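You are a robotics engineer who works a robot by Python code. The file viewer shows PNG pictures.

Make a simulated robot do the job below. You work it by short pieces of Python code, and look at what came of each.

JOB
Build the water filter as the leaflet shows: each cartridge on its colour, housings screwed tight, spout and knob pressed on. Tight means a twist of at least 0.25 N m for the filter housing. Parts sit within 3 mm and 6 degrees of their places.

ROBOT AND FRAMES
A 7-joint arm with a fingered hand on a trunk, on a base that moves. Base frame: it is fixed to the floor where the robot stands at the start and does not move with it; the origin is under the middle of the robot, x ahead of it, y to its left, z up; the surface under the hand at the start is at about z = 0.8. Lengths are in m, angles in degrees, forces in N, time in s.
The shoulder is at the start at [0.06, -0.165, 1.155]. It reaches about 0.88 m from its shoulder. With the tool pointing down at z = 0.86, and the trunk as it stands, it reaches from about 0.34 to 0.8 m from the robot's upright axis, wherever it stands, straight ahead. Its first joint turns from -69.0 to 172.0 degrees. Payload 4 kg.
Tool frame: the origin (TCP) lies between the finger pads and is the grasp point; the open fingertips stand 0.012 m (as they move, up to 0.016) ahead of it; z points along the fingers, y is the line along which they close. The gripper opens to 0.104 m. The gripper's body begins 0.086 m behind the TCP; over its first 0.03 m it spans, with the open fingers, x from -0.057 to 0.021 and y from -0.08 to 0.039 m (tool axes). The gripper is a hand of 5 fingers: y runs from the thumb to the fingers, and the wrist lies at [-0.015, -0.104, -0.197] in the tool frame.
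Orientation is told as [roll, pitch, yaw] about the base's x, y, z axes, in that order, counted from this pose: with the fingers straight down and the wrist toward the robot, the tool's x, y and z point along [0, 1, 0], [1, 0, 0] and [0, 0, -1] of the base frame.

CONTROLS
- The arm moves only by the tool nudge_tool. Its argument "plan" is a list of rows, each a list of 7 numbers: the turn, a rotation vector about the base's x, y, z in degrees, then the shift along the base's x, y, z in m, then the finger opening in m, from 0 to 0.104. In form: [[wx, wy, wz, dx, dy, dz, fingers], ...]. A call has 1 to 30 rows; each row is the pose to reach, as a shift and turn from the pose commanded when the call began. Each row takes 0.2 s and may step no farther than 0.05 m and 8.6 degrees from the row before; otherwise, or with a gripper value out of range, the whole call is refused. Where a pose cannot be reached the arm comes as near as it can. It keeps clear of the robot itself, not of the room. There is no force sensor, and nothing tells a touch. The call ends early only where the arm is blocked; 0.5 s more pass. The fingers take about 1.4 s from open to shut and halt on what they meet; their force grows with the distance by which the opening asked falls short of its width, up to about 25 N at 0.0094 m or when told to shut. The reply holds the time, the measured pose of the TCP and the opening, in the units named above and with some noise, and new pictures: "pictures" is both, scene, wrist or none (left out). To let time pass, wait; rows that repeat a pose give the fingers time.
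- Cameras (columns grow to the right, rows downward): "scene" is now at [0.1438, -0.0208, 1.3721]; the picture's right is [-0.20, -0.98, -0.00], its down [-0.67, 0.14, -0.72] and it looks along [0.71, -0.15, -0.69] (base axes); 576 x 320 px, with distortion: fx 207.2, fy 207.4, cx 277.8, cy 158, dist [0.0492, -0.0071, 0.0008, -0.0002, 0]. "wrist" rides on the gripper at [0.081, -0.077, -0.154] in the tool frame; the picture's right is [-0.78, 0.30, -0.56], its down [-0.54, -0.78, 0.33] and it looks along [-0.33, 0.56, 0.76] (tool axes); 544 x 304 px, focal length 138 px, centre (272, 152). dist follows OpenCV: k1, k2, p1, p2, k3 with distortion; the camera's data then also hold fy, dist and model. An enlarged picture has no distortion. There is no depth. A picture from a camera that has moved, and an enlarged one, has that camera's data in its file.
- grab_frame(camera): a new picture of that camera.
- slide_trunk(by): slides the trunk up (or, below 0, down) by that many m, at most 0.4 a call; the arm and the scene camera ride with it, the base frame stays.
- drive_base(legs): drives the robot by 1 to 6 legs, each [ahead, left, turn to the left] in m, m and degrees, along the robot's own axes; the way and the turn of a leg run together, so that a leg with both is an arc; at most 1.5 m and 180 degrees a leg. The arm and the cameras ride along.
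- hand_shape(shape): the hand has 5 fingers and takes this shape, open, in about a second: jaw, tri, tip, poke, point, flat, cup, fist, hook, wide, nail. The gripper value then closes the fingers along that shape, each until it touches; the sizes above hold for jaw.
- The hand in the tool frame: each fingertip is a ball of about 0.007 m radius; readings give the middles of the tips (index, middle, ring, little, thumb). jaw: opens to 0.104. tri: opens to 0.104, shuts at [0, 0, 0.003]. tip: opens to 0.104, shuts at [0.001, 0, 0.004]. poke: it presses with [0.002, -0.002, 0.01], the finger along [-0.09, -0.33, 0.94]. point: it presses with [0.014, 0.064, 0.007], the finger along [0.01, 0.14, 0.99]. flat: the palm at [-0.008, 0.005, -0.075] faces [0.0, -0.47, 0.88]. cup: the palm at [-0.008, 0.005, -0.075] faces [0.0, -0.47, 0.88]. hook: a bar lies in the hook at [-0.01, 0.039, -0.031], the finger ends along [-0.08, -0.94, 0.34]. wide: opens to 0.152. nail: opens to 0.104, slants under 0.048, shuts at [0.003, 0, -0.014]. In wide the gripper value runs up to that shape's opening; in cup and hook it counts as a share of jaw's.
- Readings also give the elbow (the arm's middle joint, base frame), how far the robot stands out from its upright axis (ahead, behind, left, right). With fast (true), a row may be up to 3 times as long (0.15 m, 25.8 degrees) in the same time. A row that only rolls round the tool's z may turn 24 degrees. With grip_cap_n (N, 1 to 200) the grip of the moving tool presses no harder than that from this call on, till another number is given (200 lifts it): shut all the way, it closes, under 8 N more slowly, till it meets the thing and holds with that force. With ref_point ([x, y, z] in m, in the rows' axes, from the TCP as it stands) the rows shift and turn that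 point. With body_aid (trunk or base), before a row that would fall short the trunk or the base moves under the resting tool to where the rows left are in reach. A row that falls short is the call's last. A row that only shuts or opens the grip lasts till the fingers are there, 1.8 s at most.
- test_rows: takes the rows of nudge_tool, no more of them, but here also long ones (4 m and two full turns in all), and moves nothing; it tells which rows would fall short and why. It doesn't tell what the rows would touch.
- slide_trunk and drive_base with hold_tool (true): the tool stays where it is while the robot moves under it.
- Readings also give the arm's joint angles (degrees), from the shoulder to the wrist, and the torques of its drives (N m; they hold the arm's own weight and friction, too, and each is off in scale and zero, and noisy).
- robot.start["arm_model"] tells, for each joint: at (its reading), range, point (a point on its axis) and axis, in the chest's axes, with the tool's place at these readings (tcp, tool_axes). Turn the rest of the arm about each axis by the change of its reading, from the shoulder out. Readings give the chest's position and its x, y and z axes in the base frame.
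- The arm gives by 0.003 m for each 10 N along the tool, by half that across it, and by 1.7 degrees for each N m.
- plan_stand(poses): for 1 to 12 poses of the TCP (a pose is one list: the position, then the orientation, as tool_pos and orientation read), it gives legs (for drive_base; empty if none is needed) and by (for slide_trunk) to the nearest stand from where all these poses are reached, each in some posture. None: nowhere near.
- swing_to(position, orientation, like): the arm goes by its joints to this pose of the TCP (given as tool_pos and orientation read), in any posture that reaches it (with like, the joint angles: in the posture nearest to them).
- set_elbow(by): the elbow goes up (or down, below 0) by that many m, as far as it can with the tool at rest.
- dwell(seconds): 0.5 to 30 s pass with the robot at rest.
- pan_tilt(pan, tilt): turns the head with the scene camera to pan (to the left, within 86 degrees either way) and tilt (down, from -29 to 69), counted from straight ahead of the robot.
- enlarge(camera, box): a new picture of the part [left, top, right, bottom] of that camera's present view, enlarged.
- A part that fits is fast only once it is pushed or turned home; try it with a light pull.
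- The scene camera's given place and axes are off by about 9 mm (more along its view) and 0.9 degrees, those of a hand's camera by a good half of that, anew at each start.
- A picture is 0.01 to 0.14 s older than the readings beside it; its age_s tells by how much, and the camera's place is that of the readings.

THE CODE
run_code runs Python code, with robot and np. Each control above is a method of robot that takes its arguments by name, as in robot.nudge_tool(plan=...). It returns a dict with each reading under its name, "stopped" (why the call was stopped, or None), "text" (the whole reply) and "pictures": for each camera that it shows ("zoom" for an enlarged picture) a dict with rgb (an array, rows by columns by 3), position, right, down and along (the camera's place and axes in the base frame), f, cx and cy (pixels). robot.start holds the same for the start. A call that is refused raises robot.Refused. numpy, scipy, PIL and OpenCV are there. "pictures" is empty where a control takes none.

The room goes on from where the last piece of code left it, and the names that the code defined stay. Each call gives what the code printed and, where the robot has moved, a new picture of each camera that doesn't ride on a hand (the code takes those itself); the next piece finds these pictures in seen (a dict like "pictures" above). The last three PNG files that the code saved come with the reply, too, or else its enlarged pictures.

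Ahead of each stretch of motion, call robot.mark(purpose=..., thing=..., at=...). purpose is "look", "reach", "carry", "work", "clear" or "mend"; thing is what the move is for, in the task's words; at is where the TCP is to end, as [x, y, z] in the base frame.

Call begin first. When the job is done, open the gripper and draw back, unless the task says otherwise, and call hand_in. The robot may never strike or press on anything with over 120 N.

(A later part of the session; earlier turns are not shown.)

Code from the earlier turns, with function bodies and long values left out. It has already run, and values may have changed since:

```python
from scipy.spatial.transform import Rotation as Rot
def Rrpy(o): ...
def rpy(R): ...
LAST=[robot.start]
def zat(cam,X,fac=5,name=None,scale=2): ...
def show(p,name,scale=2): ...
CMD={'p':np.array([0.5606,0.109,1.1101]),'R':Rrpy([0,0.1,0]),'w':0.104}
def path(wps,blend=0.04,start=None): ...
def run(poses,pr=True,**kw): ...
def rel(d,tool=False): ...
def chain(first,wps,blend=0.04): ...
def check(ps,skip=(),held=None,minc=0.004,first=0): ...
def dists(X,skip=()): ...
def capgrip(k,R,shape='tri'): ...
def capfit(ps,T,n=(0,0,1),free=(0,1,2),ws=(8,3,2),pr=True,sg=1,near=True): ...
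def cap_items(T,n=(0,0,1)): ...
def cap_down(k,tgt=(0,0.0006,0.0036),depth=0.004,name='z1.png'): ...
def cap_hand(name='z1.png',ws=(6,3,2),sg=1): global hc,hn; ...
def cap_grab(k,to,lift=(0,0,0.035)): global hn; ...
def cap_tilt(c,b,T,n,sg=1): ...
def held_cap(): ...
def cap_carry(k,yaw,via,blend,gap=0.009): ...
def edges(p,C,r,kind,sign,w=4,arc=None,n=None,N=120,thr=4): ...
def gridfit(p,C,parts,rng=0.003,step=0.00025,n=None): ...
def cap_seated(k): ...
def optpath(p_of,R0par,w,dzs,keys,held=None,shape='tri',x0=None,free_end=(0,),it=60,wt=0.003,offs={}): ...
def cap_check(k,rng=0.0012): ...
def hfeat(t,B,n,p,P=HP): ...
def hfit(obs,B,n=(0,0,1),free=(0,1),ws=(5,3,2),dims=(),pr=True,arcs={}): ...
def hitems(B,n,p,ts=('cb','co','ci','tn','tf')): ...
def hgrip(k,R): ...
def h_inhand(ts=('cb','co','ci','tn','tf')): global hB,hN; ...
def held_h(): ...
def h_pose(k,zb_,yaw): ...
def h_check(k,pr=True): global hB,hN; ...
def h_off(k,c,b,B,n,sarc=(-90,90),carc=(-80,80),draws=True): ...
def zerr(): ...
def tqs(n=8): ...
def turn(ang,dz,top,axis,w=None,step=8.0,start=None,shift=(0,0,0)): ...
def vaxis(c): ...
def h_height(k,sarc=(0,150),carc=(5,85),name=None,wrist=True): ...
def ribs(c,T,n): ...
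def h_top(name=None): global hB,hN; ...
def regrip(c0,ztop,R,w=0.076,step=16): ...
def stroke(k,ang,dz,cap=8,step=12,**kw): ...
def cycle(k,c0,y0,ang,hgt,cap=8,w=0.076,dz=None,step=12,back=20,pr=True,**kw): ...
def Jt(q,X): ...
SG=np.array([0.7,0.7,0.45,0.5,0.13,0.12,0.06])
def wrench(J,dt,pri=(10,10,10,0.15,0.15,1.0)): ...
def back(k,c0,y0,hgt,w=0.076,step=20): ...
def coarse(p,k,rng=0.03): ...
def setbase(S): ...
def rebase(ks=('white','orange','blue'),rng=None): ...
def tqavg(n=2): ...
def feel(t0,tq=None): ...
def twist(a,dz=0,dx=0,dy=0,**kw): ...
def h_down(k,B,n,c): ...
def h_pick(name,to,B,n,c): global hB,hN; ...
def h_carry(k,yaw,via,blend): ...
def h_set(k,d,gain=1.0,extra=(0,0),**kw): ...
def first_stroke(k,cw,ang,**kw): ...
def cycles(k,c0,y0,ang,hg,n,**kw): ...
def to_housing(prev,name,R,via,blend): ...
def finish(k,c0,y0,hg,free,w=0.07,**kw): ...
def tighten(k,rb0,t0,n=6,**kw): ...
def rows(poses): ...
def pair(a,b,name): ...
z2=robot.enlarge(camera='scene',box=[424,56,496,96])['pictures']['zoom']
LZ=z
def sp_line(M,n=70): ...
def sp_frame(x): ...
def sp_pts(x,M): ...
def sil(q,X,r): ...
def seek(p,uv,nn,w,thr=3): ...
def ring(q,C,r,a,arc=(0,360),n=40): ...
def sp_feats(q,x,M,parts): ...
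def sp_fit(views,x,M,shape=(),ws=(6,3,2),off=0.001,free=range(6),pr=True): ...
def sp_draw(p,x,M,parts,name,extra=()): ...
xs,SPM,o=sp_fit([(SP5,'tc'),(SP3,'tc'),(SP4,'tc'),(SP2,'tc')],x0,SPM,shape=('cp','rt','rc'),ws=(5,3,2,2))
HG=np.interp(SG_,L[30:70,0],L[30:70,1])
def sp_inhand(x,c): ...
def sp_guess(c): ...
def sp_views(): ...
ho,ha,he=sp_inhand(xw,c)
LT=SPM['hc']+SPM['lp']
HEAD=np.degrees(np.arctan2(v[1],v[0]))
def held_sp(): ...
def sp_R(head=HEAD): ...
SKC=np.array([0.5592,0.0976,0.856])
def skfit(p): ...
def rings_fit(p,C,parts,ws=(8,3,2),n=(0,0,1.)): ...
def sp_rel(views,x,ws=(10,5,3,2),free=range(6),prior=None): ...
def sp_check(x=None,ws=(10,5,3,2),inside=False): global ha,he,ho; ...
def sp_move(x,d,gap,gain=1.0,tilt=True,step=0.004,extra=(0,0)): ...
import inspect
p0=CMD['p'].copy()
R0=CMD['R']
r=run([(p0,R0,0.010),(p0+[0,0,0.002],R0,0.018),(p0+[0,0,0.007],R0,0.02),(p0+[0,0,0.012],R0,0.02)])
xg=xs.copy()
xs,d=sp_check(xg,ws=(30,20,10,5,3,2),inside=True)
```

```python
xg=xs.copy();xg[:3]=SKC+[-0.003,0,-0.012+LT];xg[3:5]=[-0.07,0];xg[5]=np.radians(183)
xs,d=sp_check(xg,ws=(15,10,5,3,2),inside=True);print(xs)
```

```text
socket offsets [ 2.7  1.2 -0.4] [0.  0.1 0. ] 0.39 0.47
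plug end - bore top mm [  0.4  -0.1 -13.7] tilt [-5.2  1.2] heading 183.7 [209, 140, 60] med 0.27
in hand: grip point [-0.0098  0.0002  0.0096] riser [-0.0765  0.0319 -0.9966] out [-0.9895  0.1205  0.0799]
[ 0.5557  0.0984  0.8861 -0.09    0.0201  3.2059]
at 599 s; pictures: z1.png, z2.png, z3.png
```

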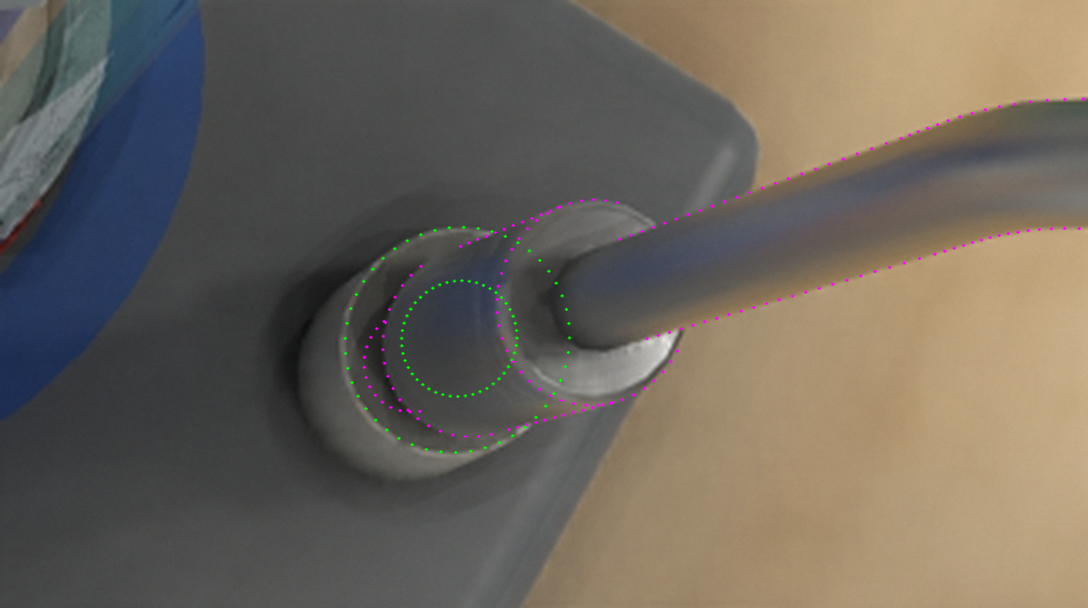

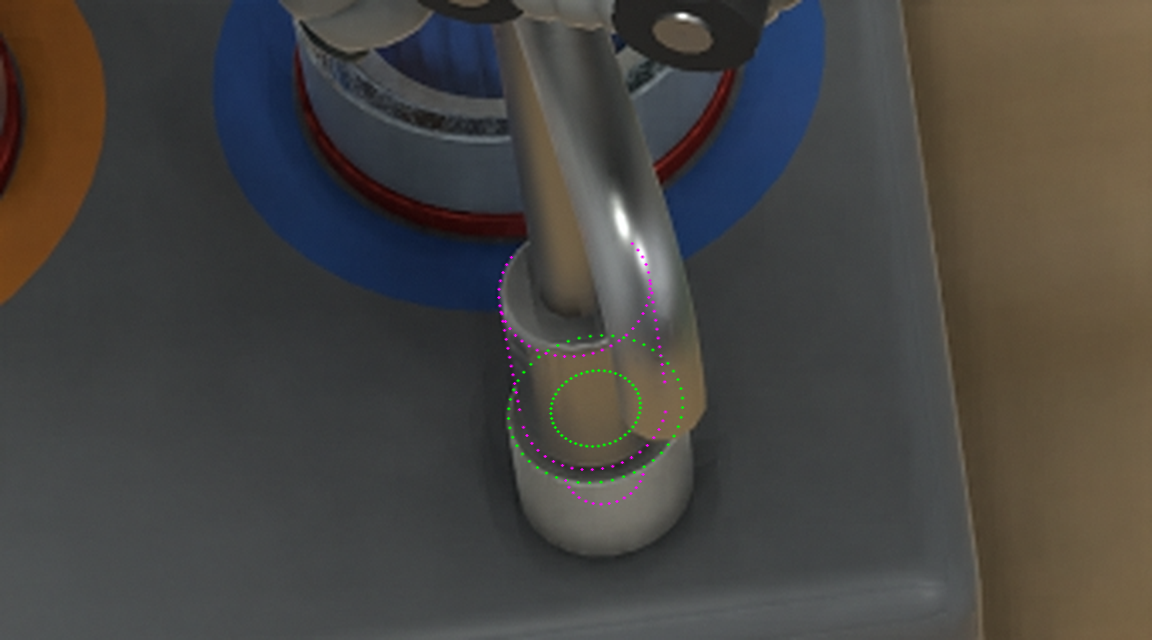

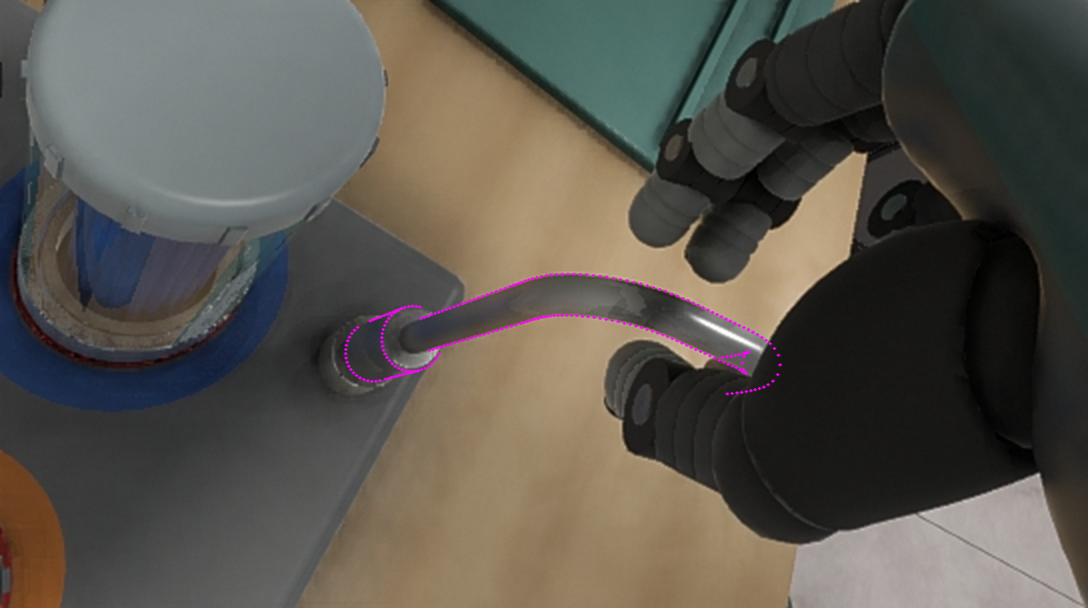

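```python
def sp_align(zt=0.0055,s=0.027,yt=-0.0004):
    G=ho+he*s+ha*HG;Rr=np.c_[-he,np.cross(-ha,-he),-ha];Rr=Rot.from_matrix(Rr).as_matrix()
    return CMD['p']+CMD['R']@(G-Rr@np.array([0,yt,zt])),CMD['R']@Rr
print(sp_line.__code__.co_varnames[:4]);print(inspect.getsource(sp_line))
p,R=sp_align();print(p,rpy(R))
robot.mark(purpose='mend',thing='spout',at=p.tolist())
ps=path([(p,R,0.016,0.005)]);check(ps,minc=0.002)
r=run(ps);print(r['fingertips'])
xs,d=sp_check(xs,ws=(10,5,3,2),inside=True);print(xs)
```

```text
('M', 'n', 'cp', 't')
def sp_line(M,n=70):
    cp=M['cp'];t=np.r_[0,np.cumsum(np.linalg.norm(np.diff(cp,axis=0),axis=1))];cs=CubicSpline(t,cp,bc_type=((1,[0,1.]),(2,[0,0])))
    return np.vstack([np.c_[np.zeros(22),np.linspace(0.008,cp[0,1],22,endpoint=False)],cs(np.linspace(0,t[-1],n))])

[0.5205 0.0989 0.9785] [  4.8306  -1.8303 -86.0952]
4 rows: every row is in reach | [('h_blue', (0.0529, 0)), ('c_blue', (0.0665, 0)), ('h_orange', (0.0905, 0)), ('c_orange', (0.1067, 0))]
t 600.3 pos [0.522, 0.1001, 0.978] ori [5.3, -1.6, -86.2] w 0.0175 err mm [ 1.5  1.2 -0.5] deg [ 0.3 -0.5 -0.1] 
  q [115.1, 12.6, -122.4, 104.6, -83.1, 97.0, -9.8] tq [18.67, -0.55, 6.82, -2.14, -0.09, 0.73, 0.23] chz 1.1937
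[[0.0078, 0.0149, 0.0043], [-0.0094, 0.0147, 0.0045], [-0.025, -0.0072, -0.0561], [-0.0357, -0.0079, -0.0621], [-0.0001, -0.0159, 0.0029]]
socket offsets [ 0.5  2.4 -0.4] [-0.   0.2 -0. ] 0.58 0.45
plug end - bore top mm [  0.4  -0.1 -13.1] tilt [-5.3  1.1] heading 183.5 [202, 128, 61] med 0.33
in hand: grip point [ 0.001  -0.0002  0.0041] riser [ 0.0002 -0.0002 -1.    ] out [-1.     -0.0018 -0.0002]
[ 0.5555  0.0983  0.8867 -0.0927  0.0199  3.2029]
at 600 s; pictures: scene, z1.png, z2.png, z3.png
```

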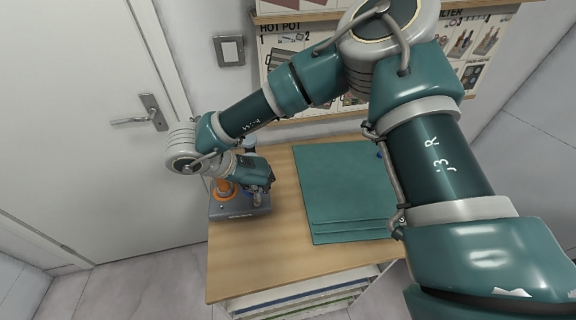

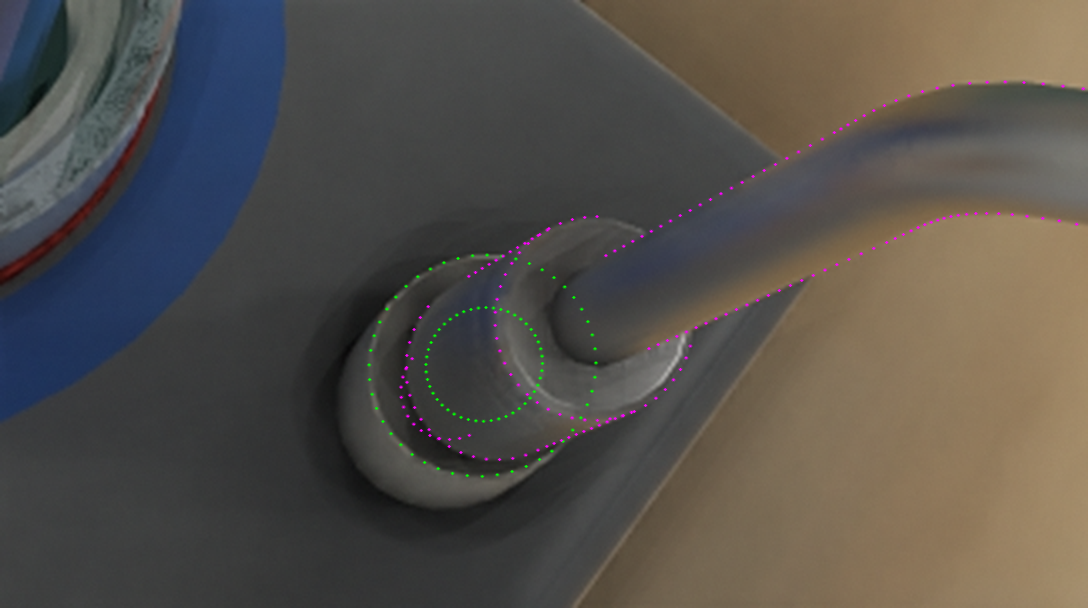

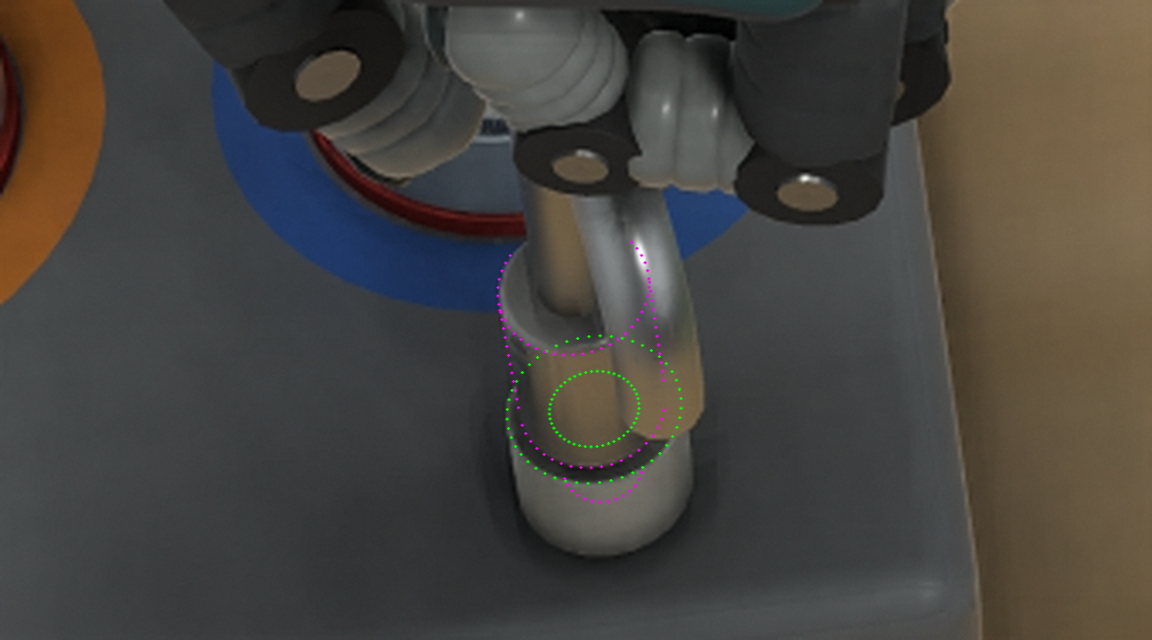

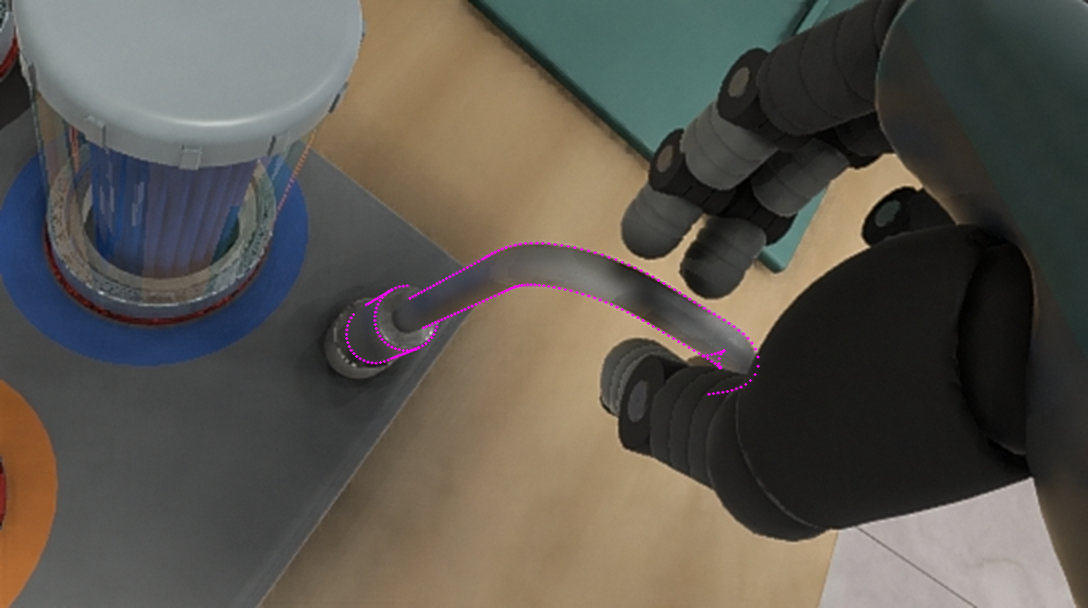

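```python
p=rel([0,0,-0.002],True);R=CMD['R']
robot.mark(purpose='reach',thing='spout',at=p.tolist())
r=run([(p,R,0.012),(p,R,0.0)],grip_cap_n=20);print(r['fingertips'])
xs,d=sp_check(xs,ws=(10,5,3,2),inside=True);print(xs)
```

```text
t 601.5 pos [0.5203, 0.1002, 0.9816] ori [5.0, -1.6, -86.5] w 0.0027 err mm [0.  1.3 1.1] deg [ 0.2 -0.2 -0.4] 
  q [115.3, 12.7, -122.2, 104.6, -82.8, 97.2, -9.9] tq [18.48, -1.23, 6.61, -1.86, -0.05, 0.43, 0.24] chz 1.1938
[[0.0096, 0.0079, 0.004], [-0.0096, 0.0073, 0.0048], [-0.0248, -0.0084, -0.0572], [-0.036, -0.0079, -0.0627], [0.0001, -0.0081, 0.0022]]
socket offsets [ 1.4  2.3 -0.5] [-0.1 -0.1 -0. ] 0.58 0.47
plug end - bore top mm [  0.5  -0.  -13.2] tilt [-5.5  1.4] heading 181.8 [176, 134, 59] med 0.31
in hand: grip point [ 0.0008 -0.0016  0.0069] riser [-0.0054 -0.0047 -1.    ] out [-0.9995 -0.0313  0.0055]
[ 0.5555  0.0987  0.8866 -0.0953  0.0246  3.1733]
at 602 s; pictures: scene, z1.png, z2.png, z3.png
```

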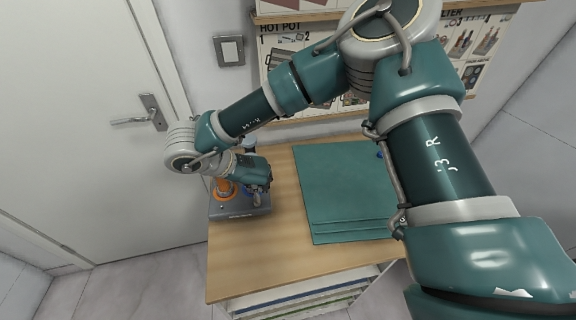

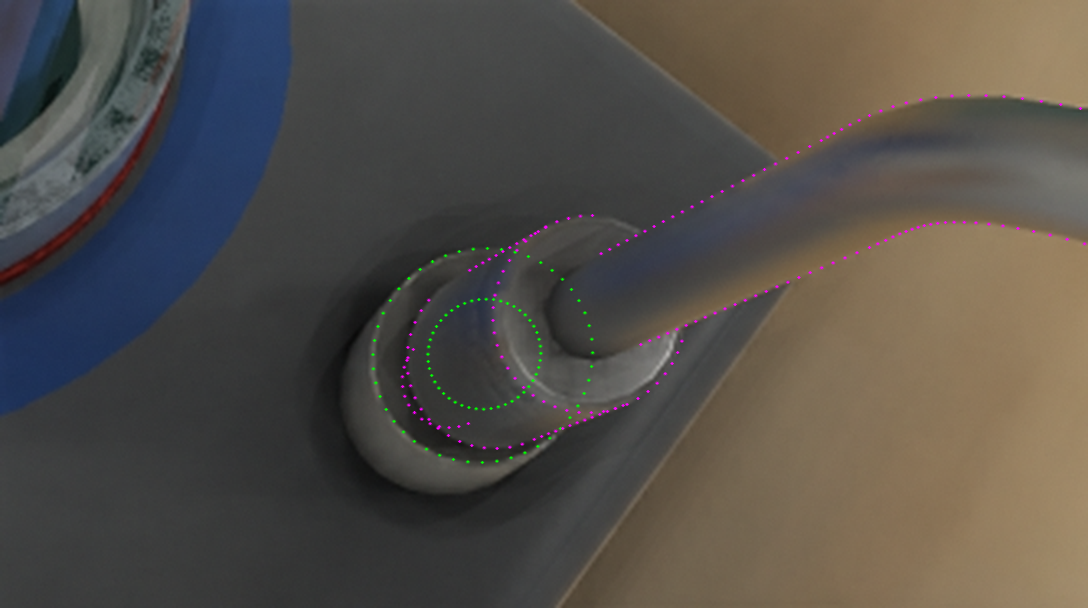

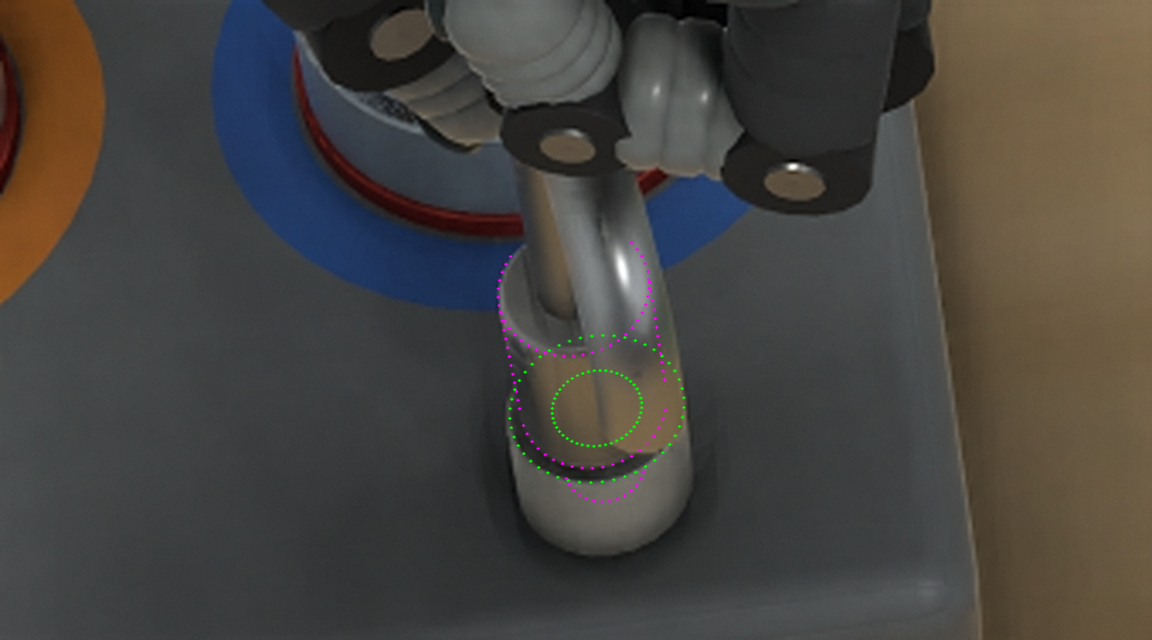

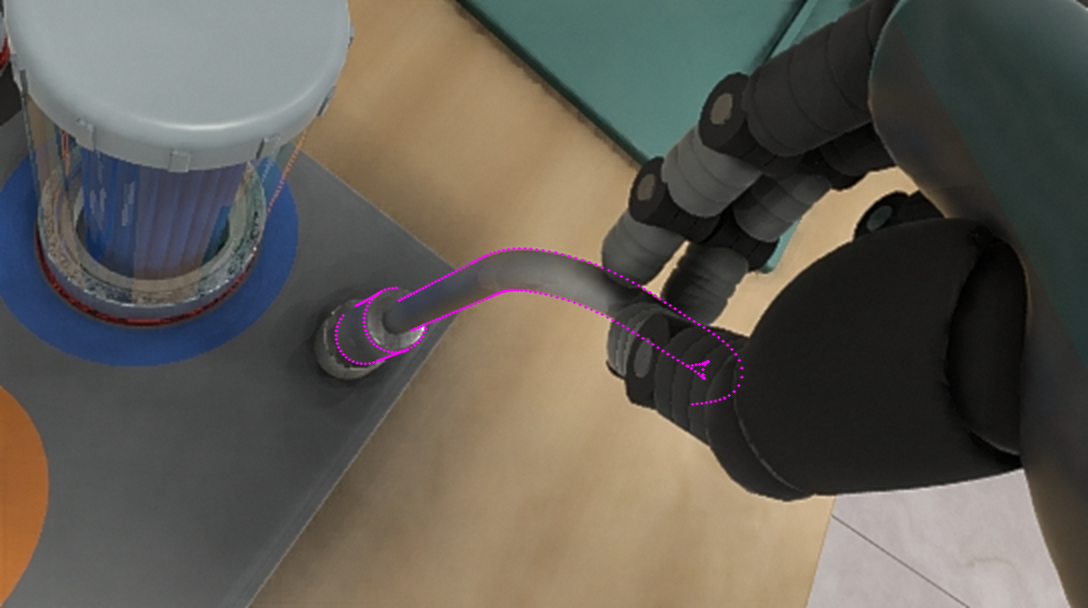

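```python
p,R=sp_move(xs,d,-0.0137);p=p+[-0.0005,0,0];print(p,rpy(R))
robot.mark(purpose='work',thing='spout',at=p.tolist())
ps=path([(p,R,0.0,0.004)]);check(ps,minc=0.002)
r=run(ps);print(r['fingertips'])
xg=xs.copy();xg[:3]=SKC+[0,0,-0.0135+LT];xg[3:5]=0;xg[5]=np.radians(HEAD)
xs,d=sp_check(xg,ws=(15,10,5,3,2),inside=True);print(xs)
```

```text
[0.5327 0.0997 0.9831] [ -0.4949  -0.0582 -95.0815]
4 rows: every row is in reach | [('h_blue', (0.0494, 3)), ('c_blue', (0.0632, 3)), ('h_orange', (0.0926, 3)), ('c_orange', (0.109, 3))]
t 602.8 pos [0.5346, 0.0987, 0.9872] ori [-0.3, 0.0, -95.1] w 0.0019 err mm [ 1.9 -1.   4.1] deg [ 0.  -0.2 -0. ] 
  q [113.1, 12.6, -120.9, 94.9, -75.8, 100.7, -13.0] tq [17.43, -1.7, 7.39, -1.81, 0.12, -0.84, 0.23] chz 1.1934
[[0.0082, 0.0069, 0.0028], [-0.0093, 0.0079, 0.0048], [-0.0249, -0.0072, -0.0597], [-0.0363, -0.0079, -0.0666], [-0.0001, -0.0028, 0.0012]]
socket offsets [ 1.5  1.9 -0.4] [0.  0.3 0. ] 0.43 0.51
plug end - bore top mm [ -0.   -0.  -15.2] tilt [0.1 0.2] heading 181.6 [168, 141, 56] med 0.33
in hand: grip point [ 0.0013 -0.      0.0113] riser [-0.0072 -0.0041 -1.    ] out [-0.9933  0.1153  0.0066]
[0.5592 0.0977 0.8848 0.0014 0.0033 3.1689]
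at 603 s; pictures: scene, z1.png, z2.png, z3.png
```

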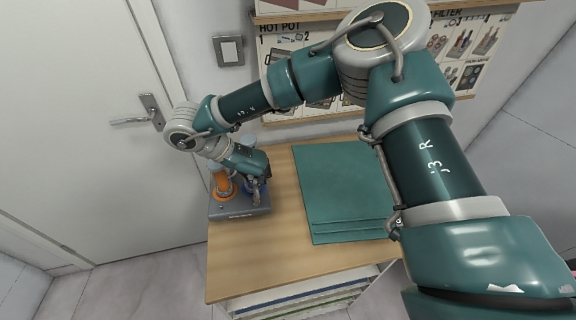

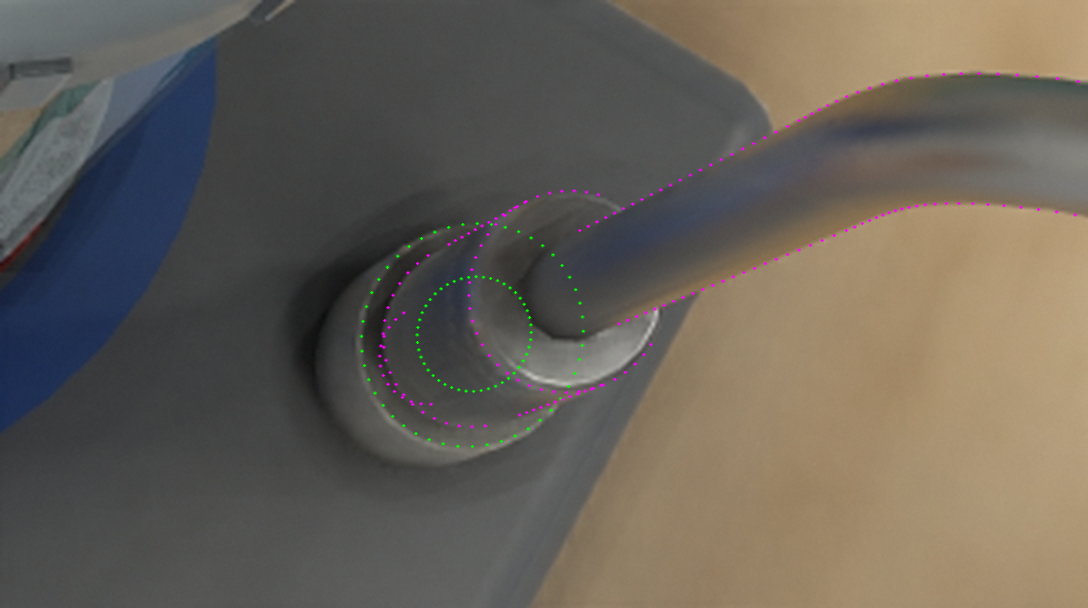

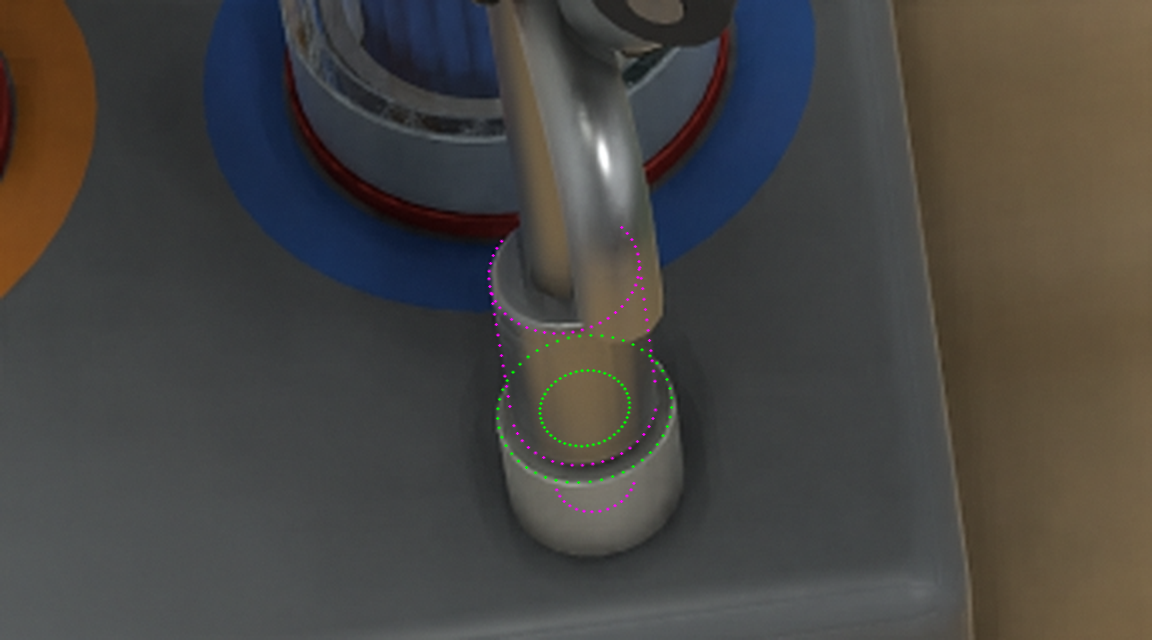

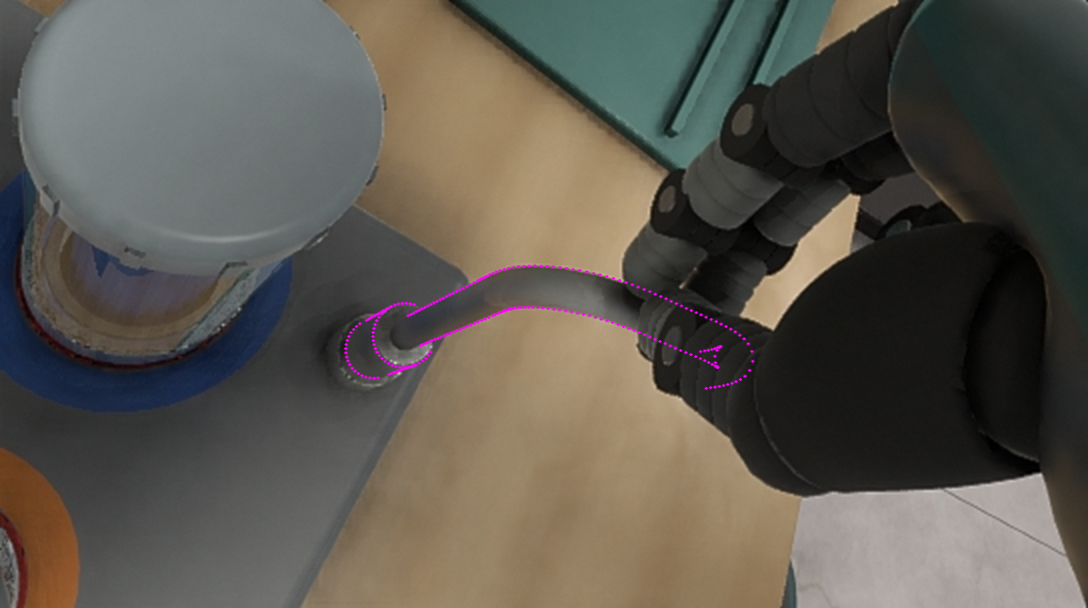

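```python
import os,glob
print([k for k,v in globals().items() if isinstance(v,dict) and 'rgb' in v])
print(sorted(glob.glob('*.png')))
pw=zat('wrist',SKC+[0,0,0.015],10)
show(seen['scene'],'z1.png')
```

```text
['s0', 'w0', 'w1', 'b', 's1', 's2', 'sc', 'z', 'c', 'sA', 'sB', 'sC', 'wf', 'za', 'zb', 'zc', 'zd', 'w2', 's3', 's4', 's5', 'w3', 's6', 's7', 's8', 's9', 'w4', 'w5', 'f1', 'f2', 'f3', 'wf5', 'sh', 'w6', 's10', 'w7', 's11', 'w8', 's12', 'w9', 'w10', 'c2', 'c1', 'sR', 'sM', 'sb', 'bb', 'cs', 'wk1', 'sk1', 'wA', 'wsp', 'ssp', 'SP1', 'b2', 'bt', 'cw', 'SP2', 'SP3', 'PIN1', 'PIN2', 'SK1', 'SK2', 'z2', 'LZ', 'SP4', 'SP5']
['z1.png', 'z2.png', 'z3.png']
at 603 s; pictures: z1.png
```

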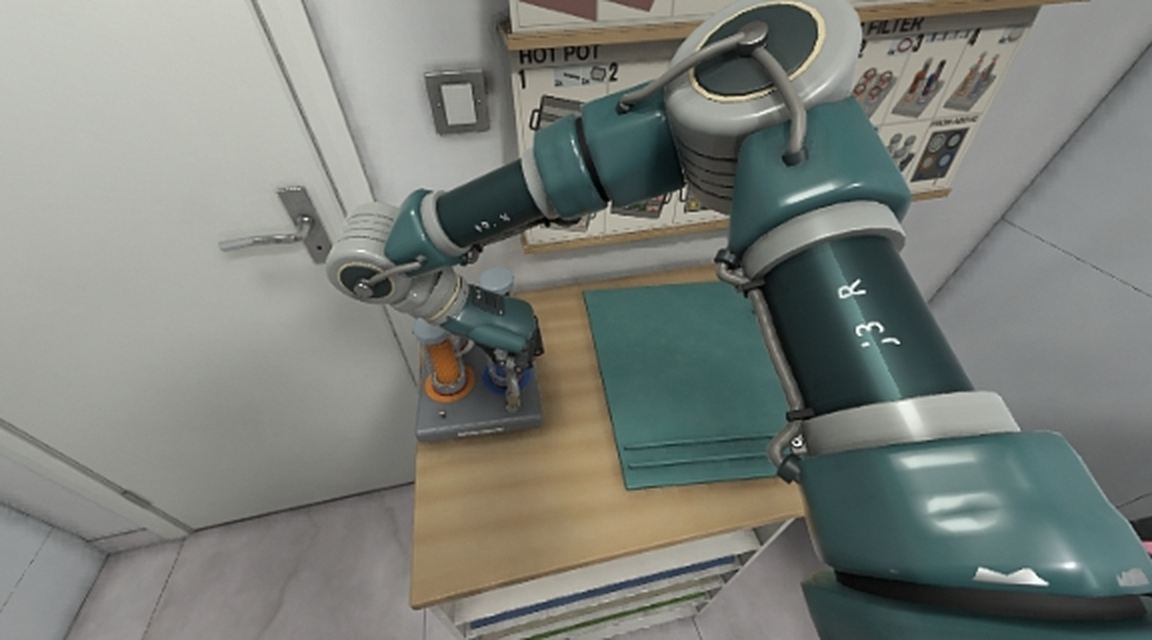

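```python
show(LZ,'z1.png')
a=robot.enlarge(camera='scene',box=[425,52,500,98])['pictures']['zoom'];show(a,'z2.png')
show(z2,'z3.png')
```

```text
at 603 s; pictures: z1.png, z2.png, z3.png
```

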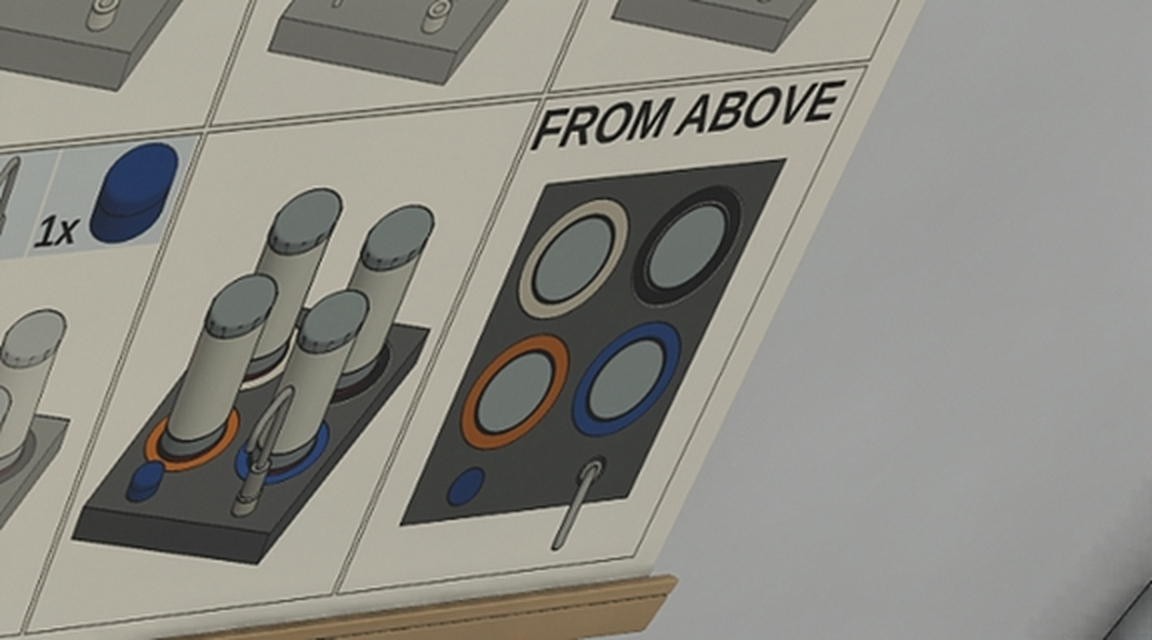

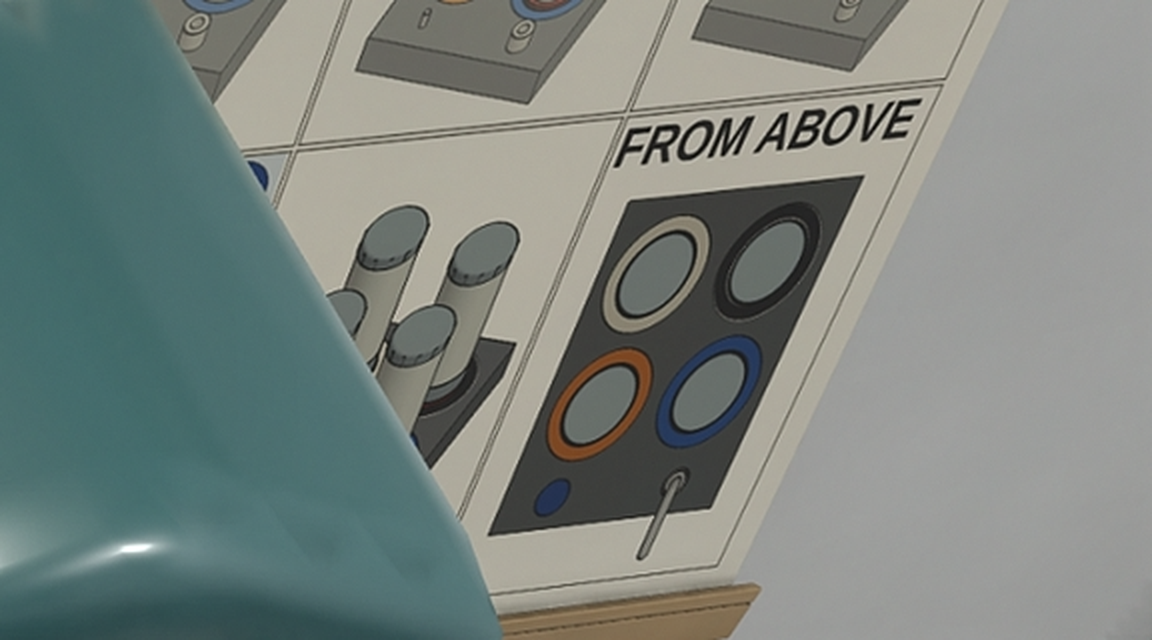

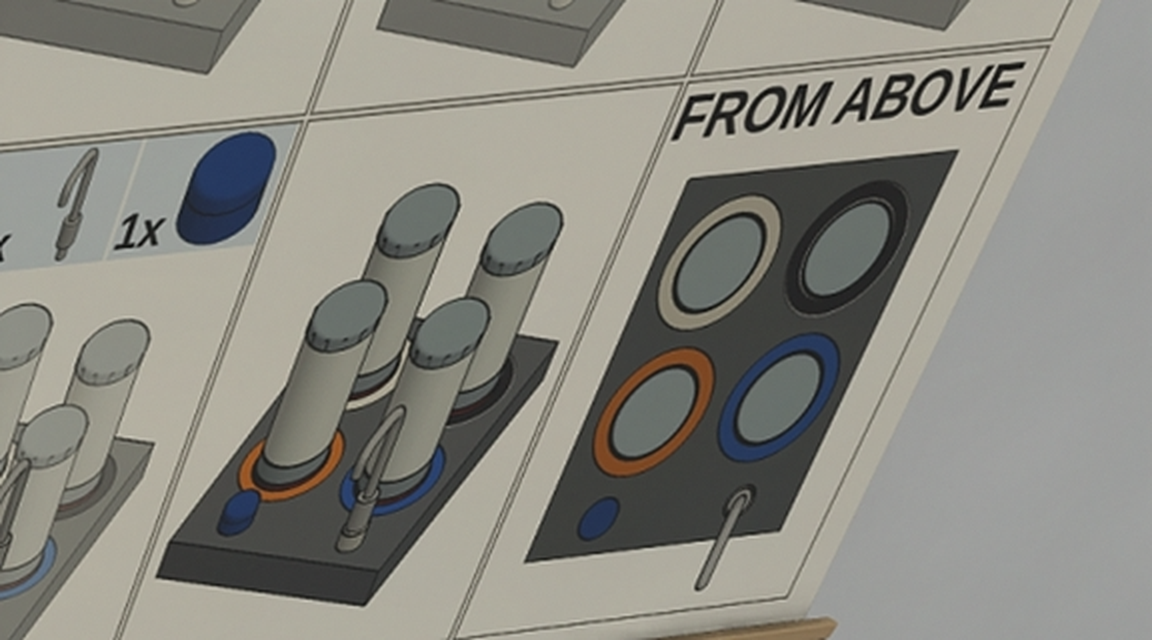

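```python
b3=zat('scene',SKC+[-0.03,0,0.075],8)
sp_draw(b3,xs,SPM,'tc','z1.png')
x2=xs.copy();x2[5]=np.radians(HEAD);sp_draw(b3,x2,SPM,'tc','z2.png')
b4=zat('scene',SKC+[0,0,0.003],24,'z3.png')
```

```text
at 603 s; pictures: z1.png, z2.png, z3.png
```

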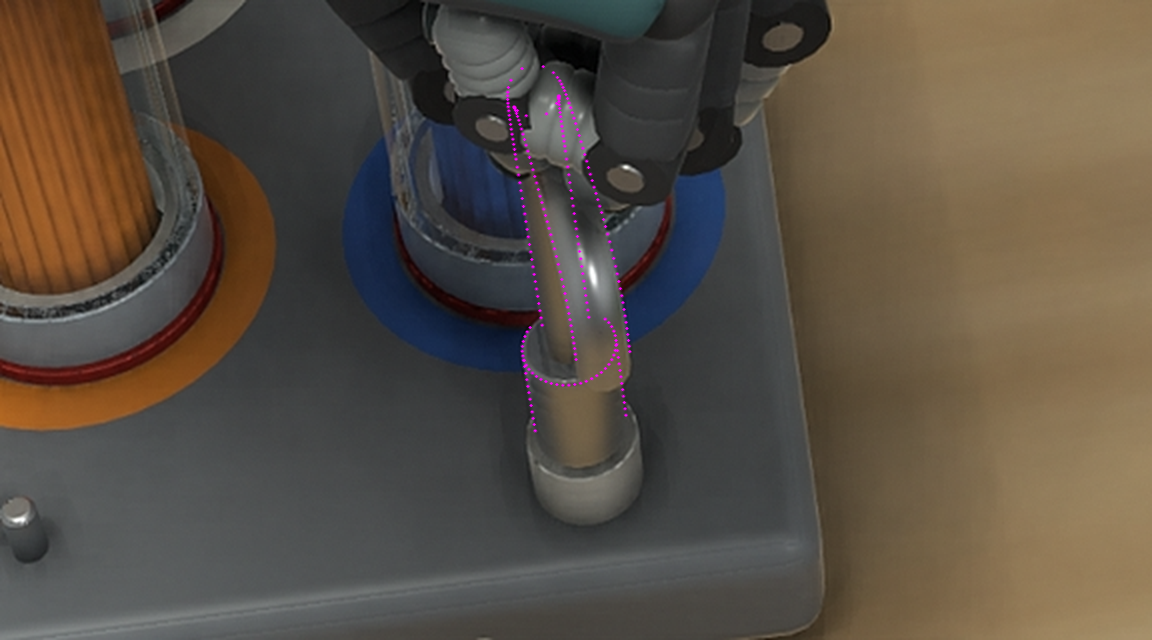

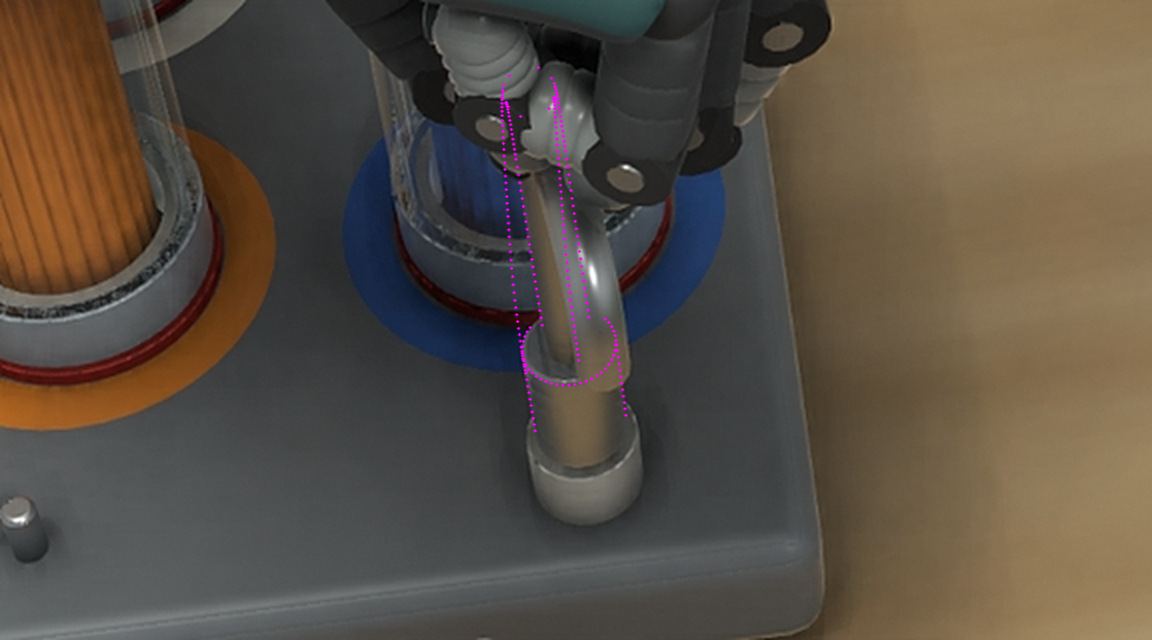

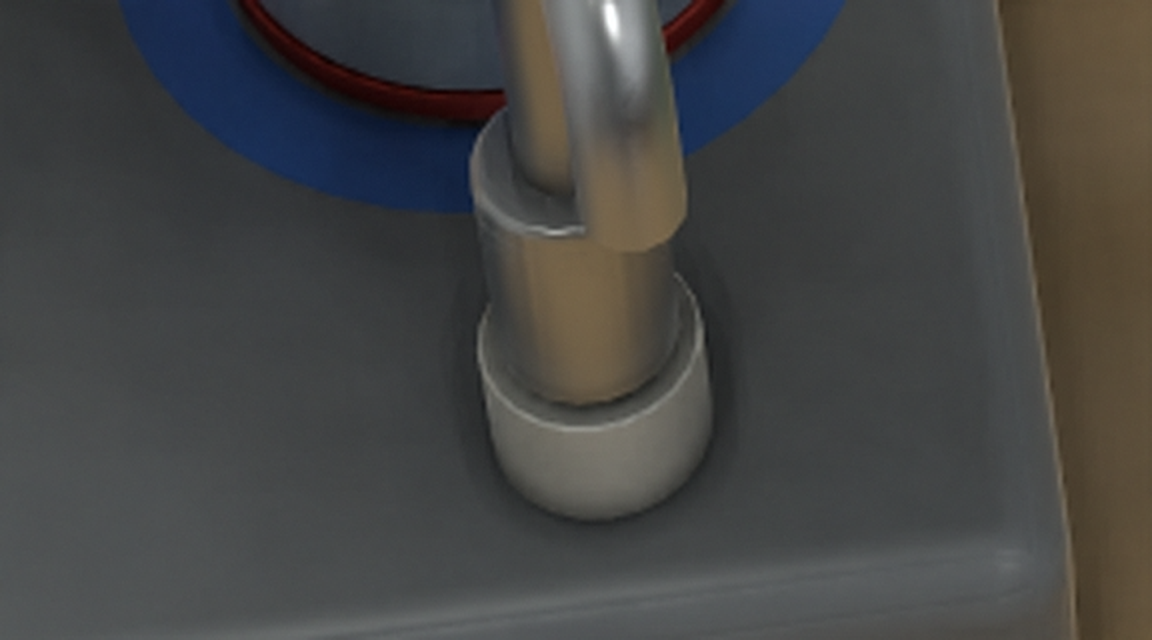

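```python
r=LAST[0];X=np.array(r['tool_pos'])+Rrpy(r['orientation'])@[0,0,0.008]
t0=np.array([19.86,-0.27,6.87,-2.68,-0.16,0.76,0.22])
w,s=wrench(Jt(r['joint angles'],X),np.array(r['joint torques'])-t0);print(w.round(2),s.round(2),SG)
print(r['fingertips'],r['joint torques'])
```

```text
[ 0.83  4.59 -6.21 -0.01 -0.07 -0.1 ] [0.79 0.81 1.04 0.14 0.14 0.1 ] [0.7  0.7  0.45 0.5  0.13 0.12 0.06]
[[0.0082, 0.0069, 0.0028], [-0.0093, 0.0079, 0.0048], [-0.0249, -0.0072, -0.0597], [-0.0363, -0.0079, -0.0666], [-0.0001, -0.0028, 0.0012]] [17.43, -1.7, 7.39, -1.81, 0.12, -0.84, 0.23]
at 603 s; pictures: none, as the robot has not moved
```

```python
def sp_align(zt=0.0055,s=0.027,yt=-0.0004,terr=(0.0012,0.001,0.0)):
    G=ho+he*s+ha*HG;Rr=Rot.from_matrix(np.c_[-he,np.cross(-ha,-he),-ha]).as_matrix();r=LAST[0]
    return np.array(r['tool_pos'])-terr+CMD['R']@(G-Rr@np.array([0,yt,zt])),CMD['R']@Rr
p,R=sp_align(0.0025);print(p,rpy(R))
robot.mark(purpose='mend',thing='spout',at=p.tolist())
ps=chain([(CMD['p']+[0,0,0.001],CMD['R'],0.012)],[(p,R,0.018,0.004)]);check(ps,minc=0.002)
r=run(ps);print(r['fingertips']);tfree=np.array(r['joint torques'])
xs,d=sp_check(xs,ws=(10,5,3,2),inside=True);print(xs)
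b4=zat('scene',SKC+[0,0,0.003],24,'z2.png')
```

```text
[0.5337 0.0972 0.9784] [ -0.1174  -0.2811 -88.4626]
4 rows: every row is in reach | [('h_blue', (0.048, 3)), ('c_blue', (0.0611, 3)), ('h_orange', (0.0892, 2)), ('c_orange', (0.1052, 3))]
t 604.1 pos [0.5343, 0.0982, 0.9782] ori [0.1, -0.2, -88.6] w 0.0185 err mm [ 0.6  1.  -0.2] deg [ 0.1 -0.2 -0.1] 
  q [113.1, 13.1, -121.5, 97.8, -79.9, 98.7, -16.2] tq [19.68, -1.25, 7.63, -1.98, -0.12, 0.71, 0.24] chz 1.1932
[[0.0093, 0.0159, 0.0034], [-0.0086, 0.0164, 0.0041], [-0.025, -0.0067, -0.0547], [-0.0364, -0.009, -0.0619], [0.0003, -0.0165, 0.0036]]
socket offsets [ 1.7  1.3 -0.3] [0.  0.2 0. ] 0.38 0.46
plug end - bore top mm [  0.    0.  -15.3] tilt [ 0. -0.] heading 181.5 [203, 141, 53] med 0.24
in hand: grip point [-0.0003  0.0006  0.0042] riser [ 0.0027  0.001  -1.    ] out [-1.      0.0008 -0.0027]
[ 0.5593  0.0976  0.8847  0.0008 -0.0005  3.1681]
at 604 s; pictures: scene, z1.png, z3.png, z2.png
```

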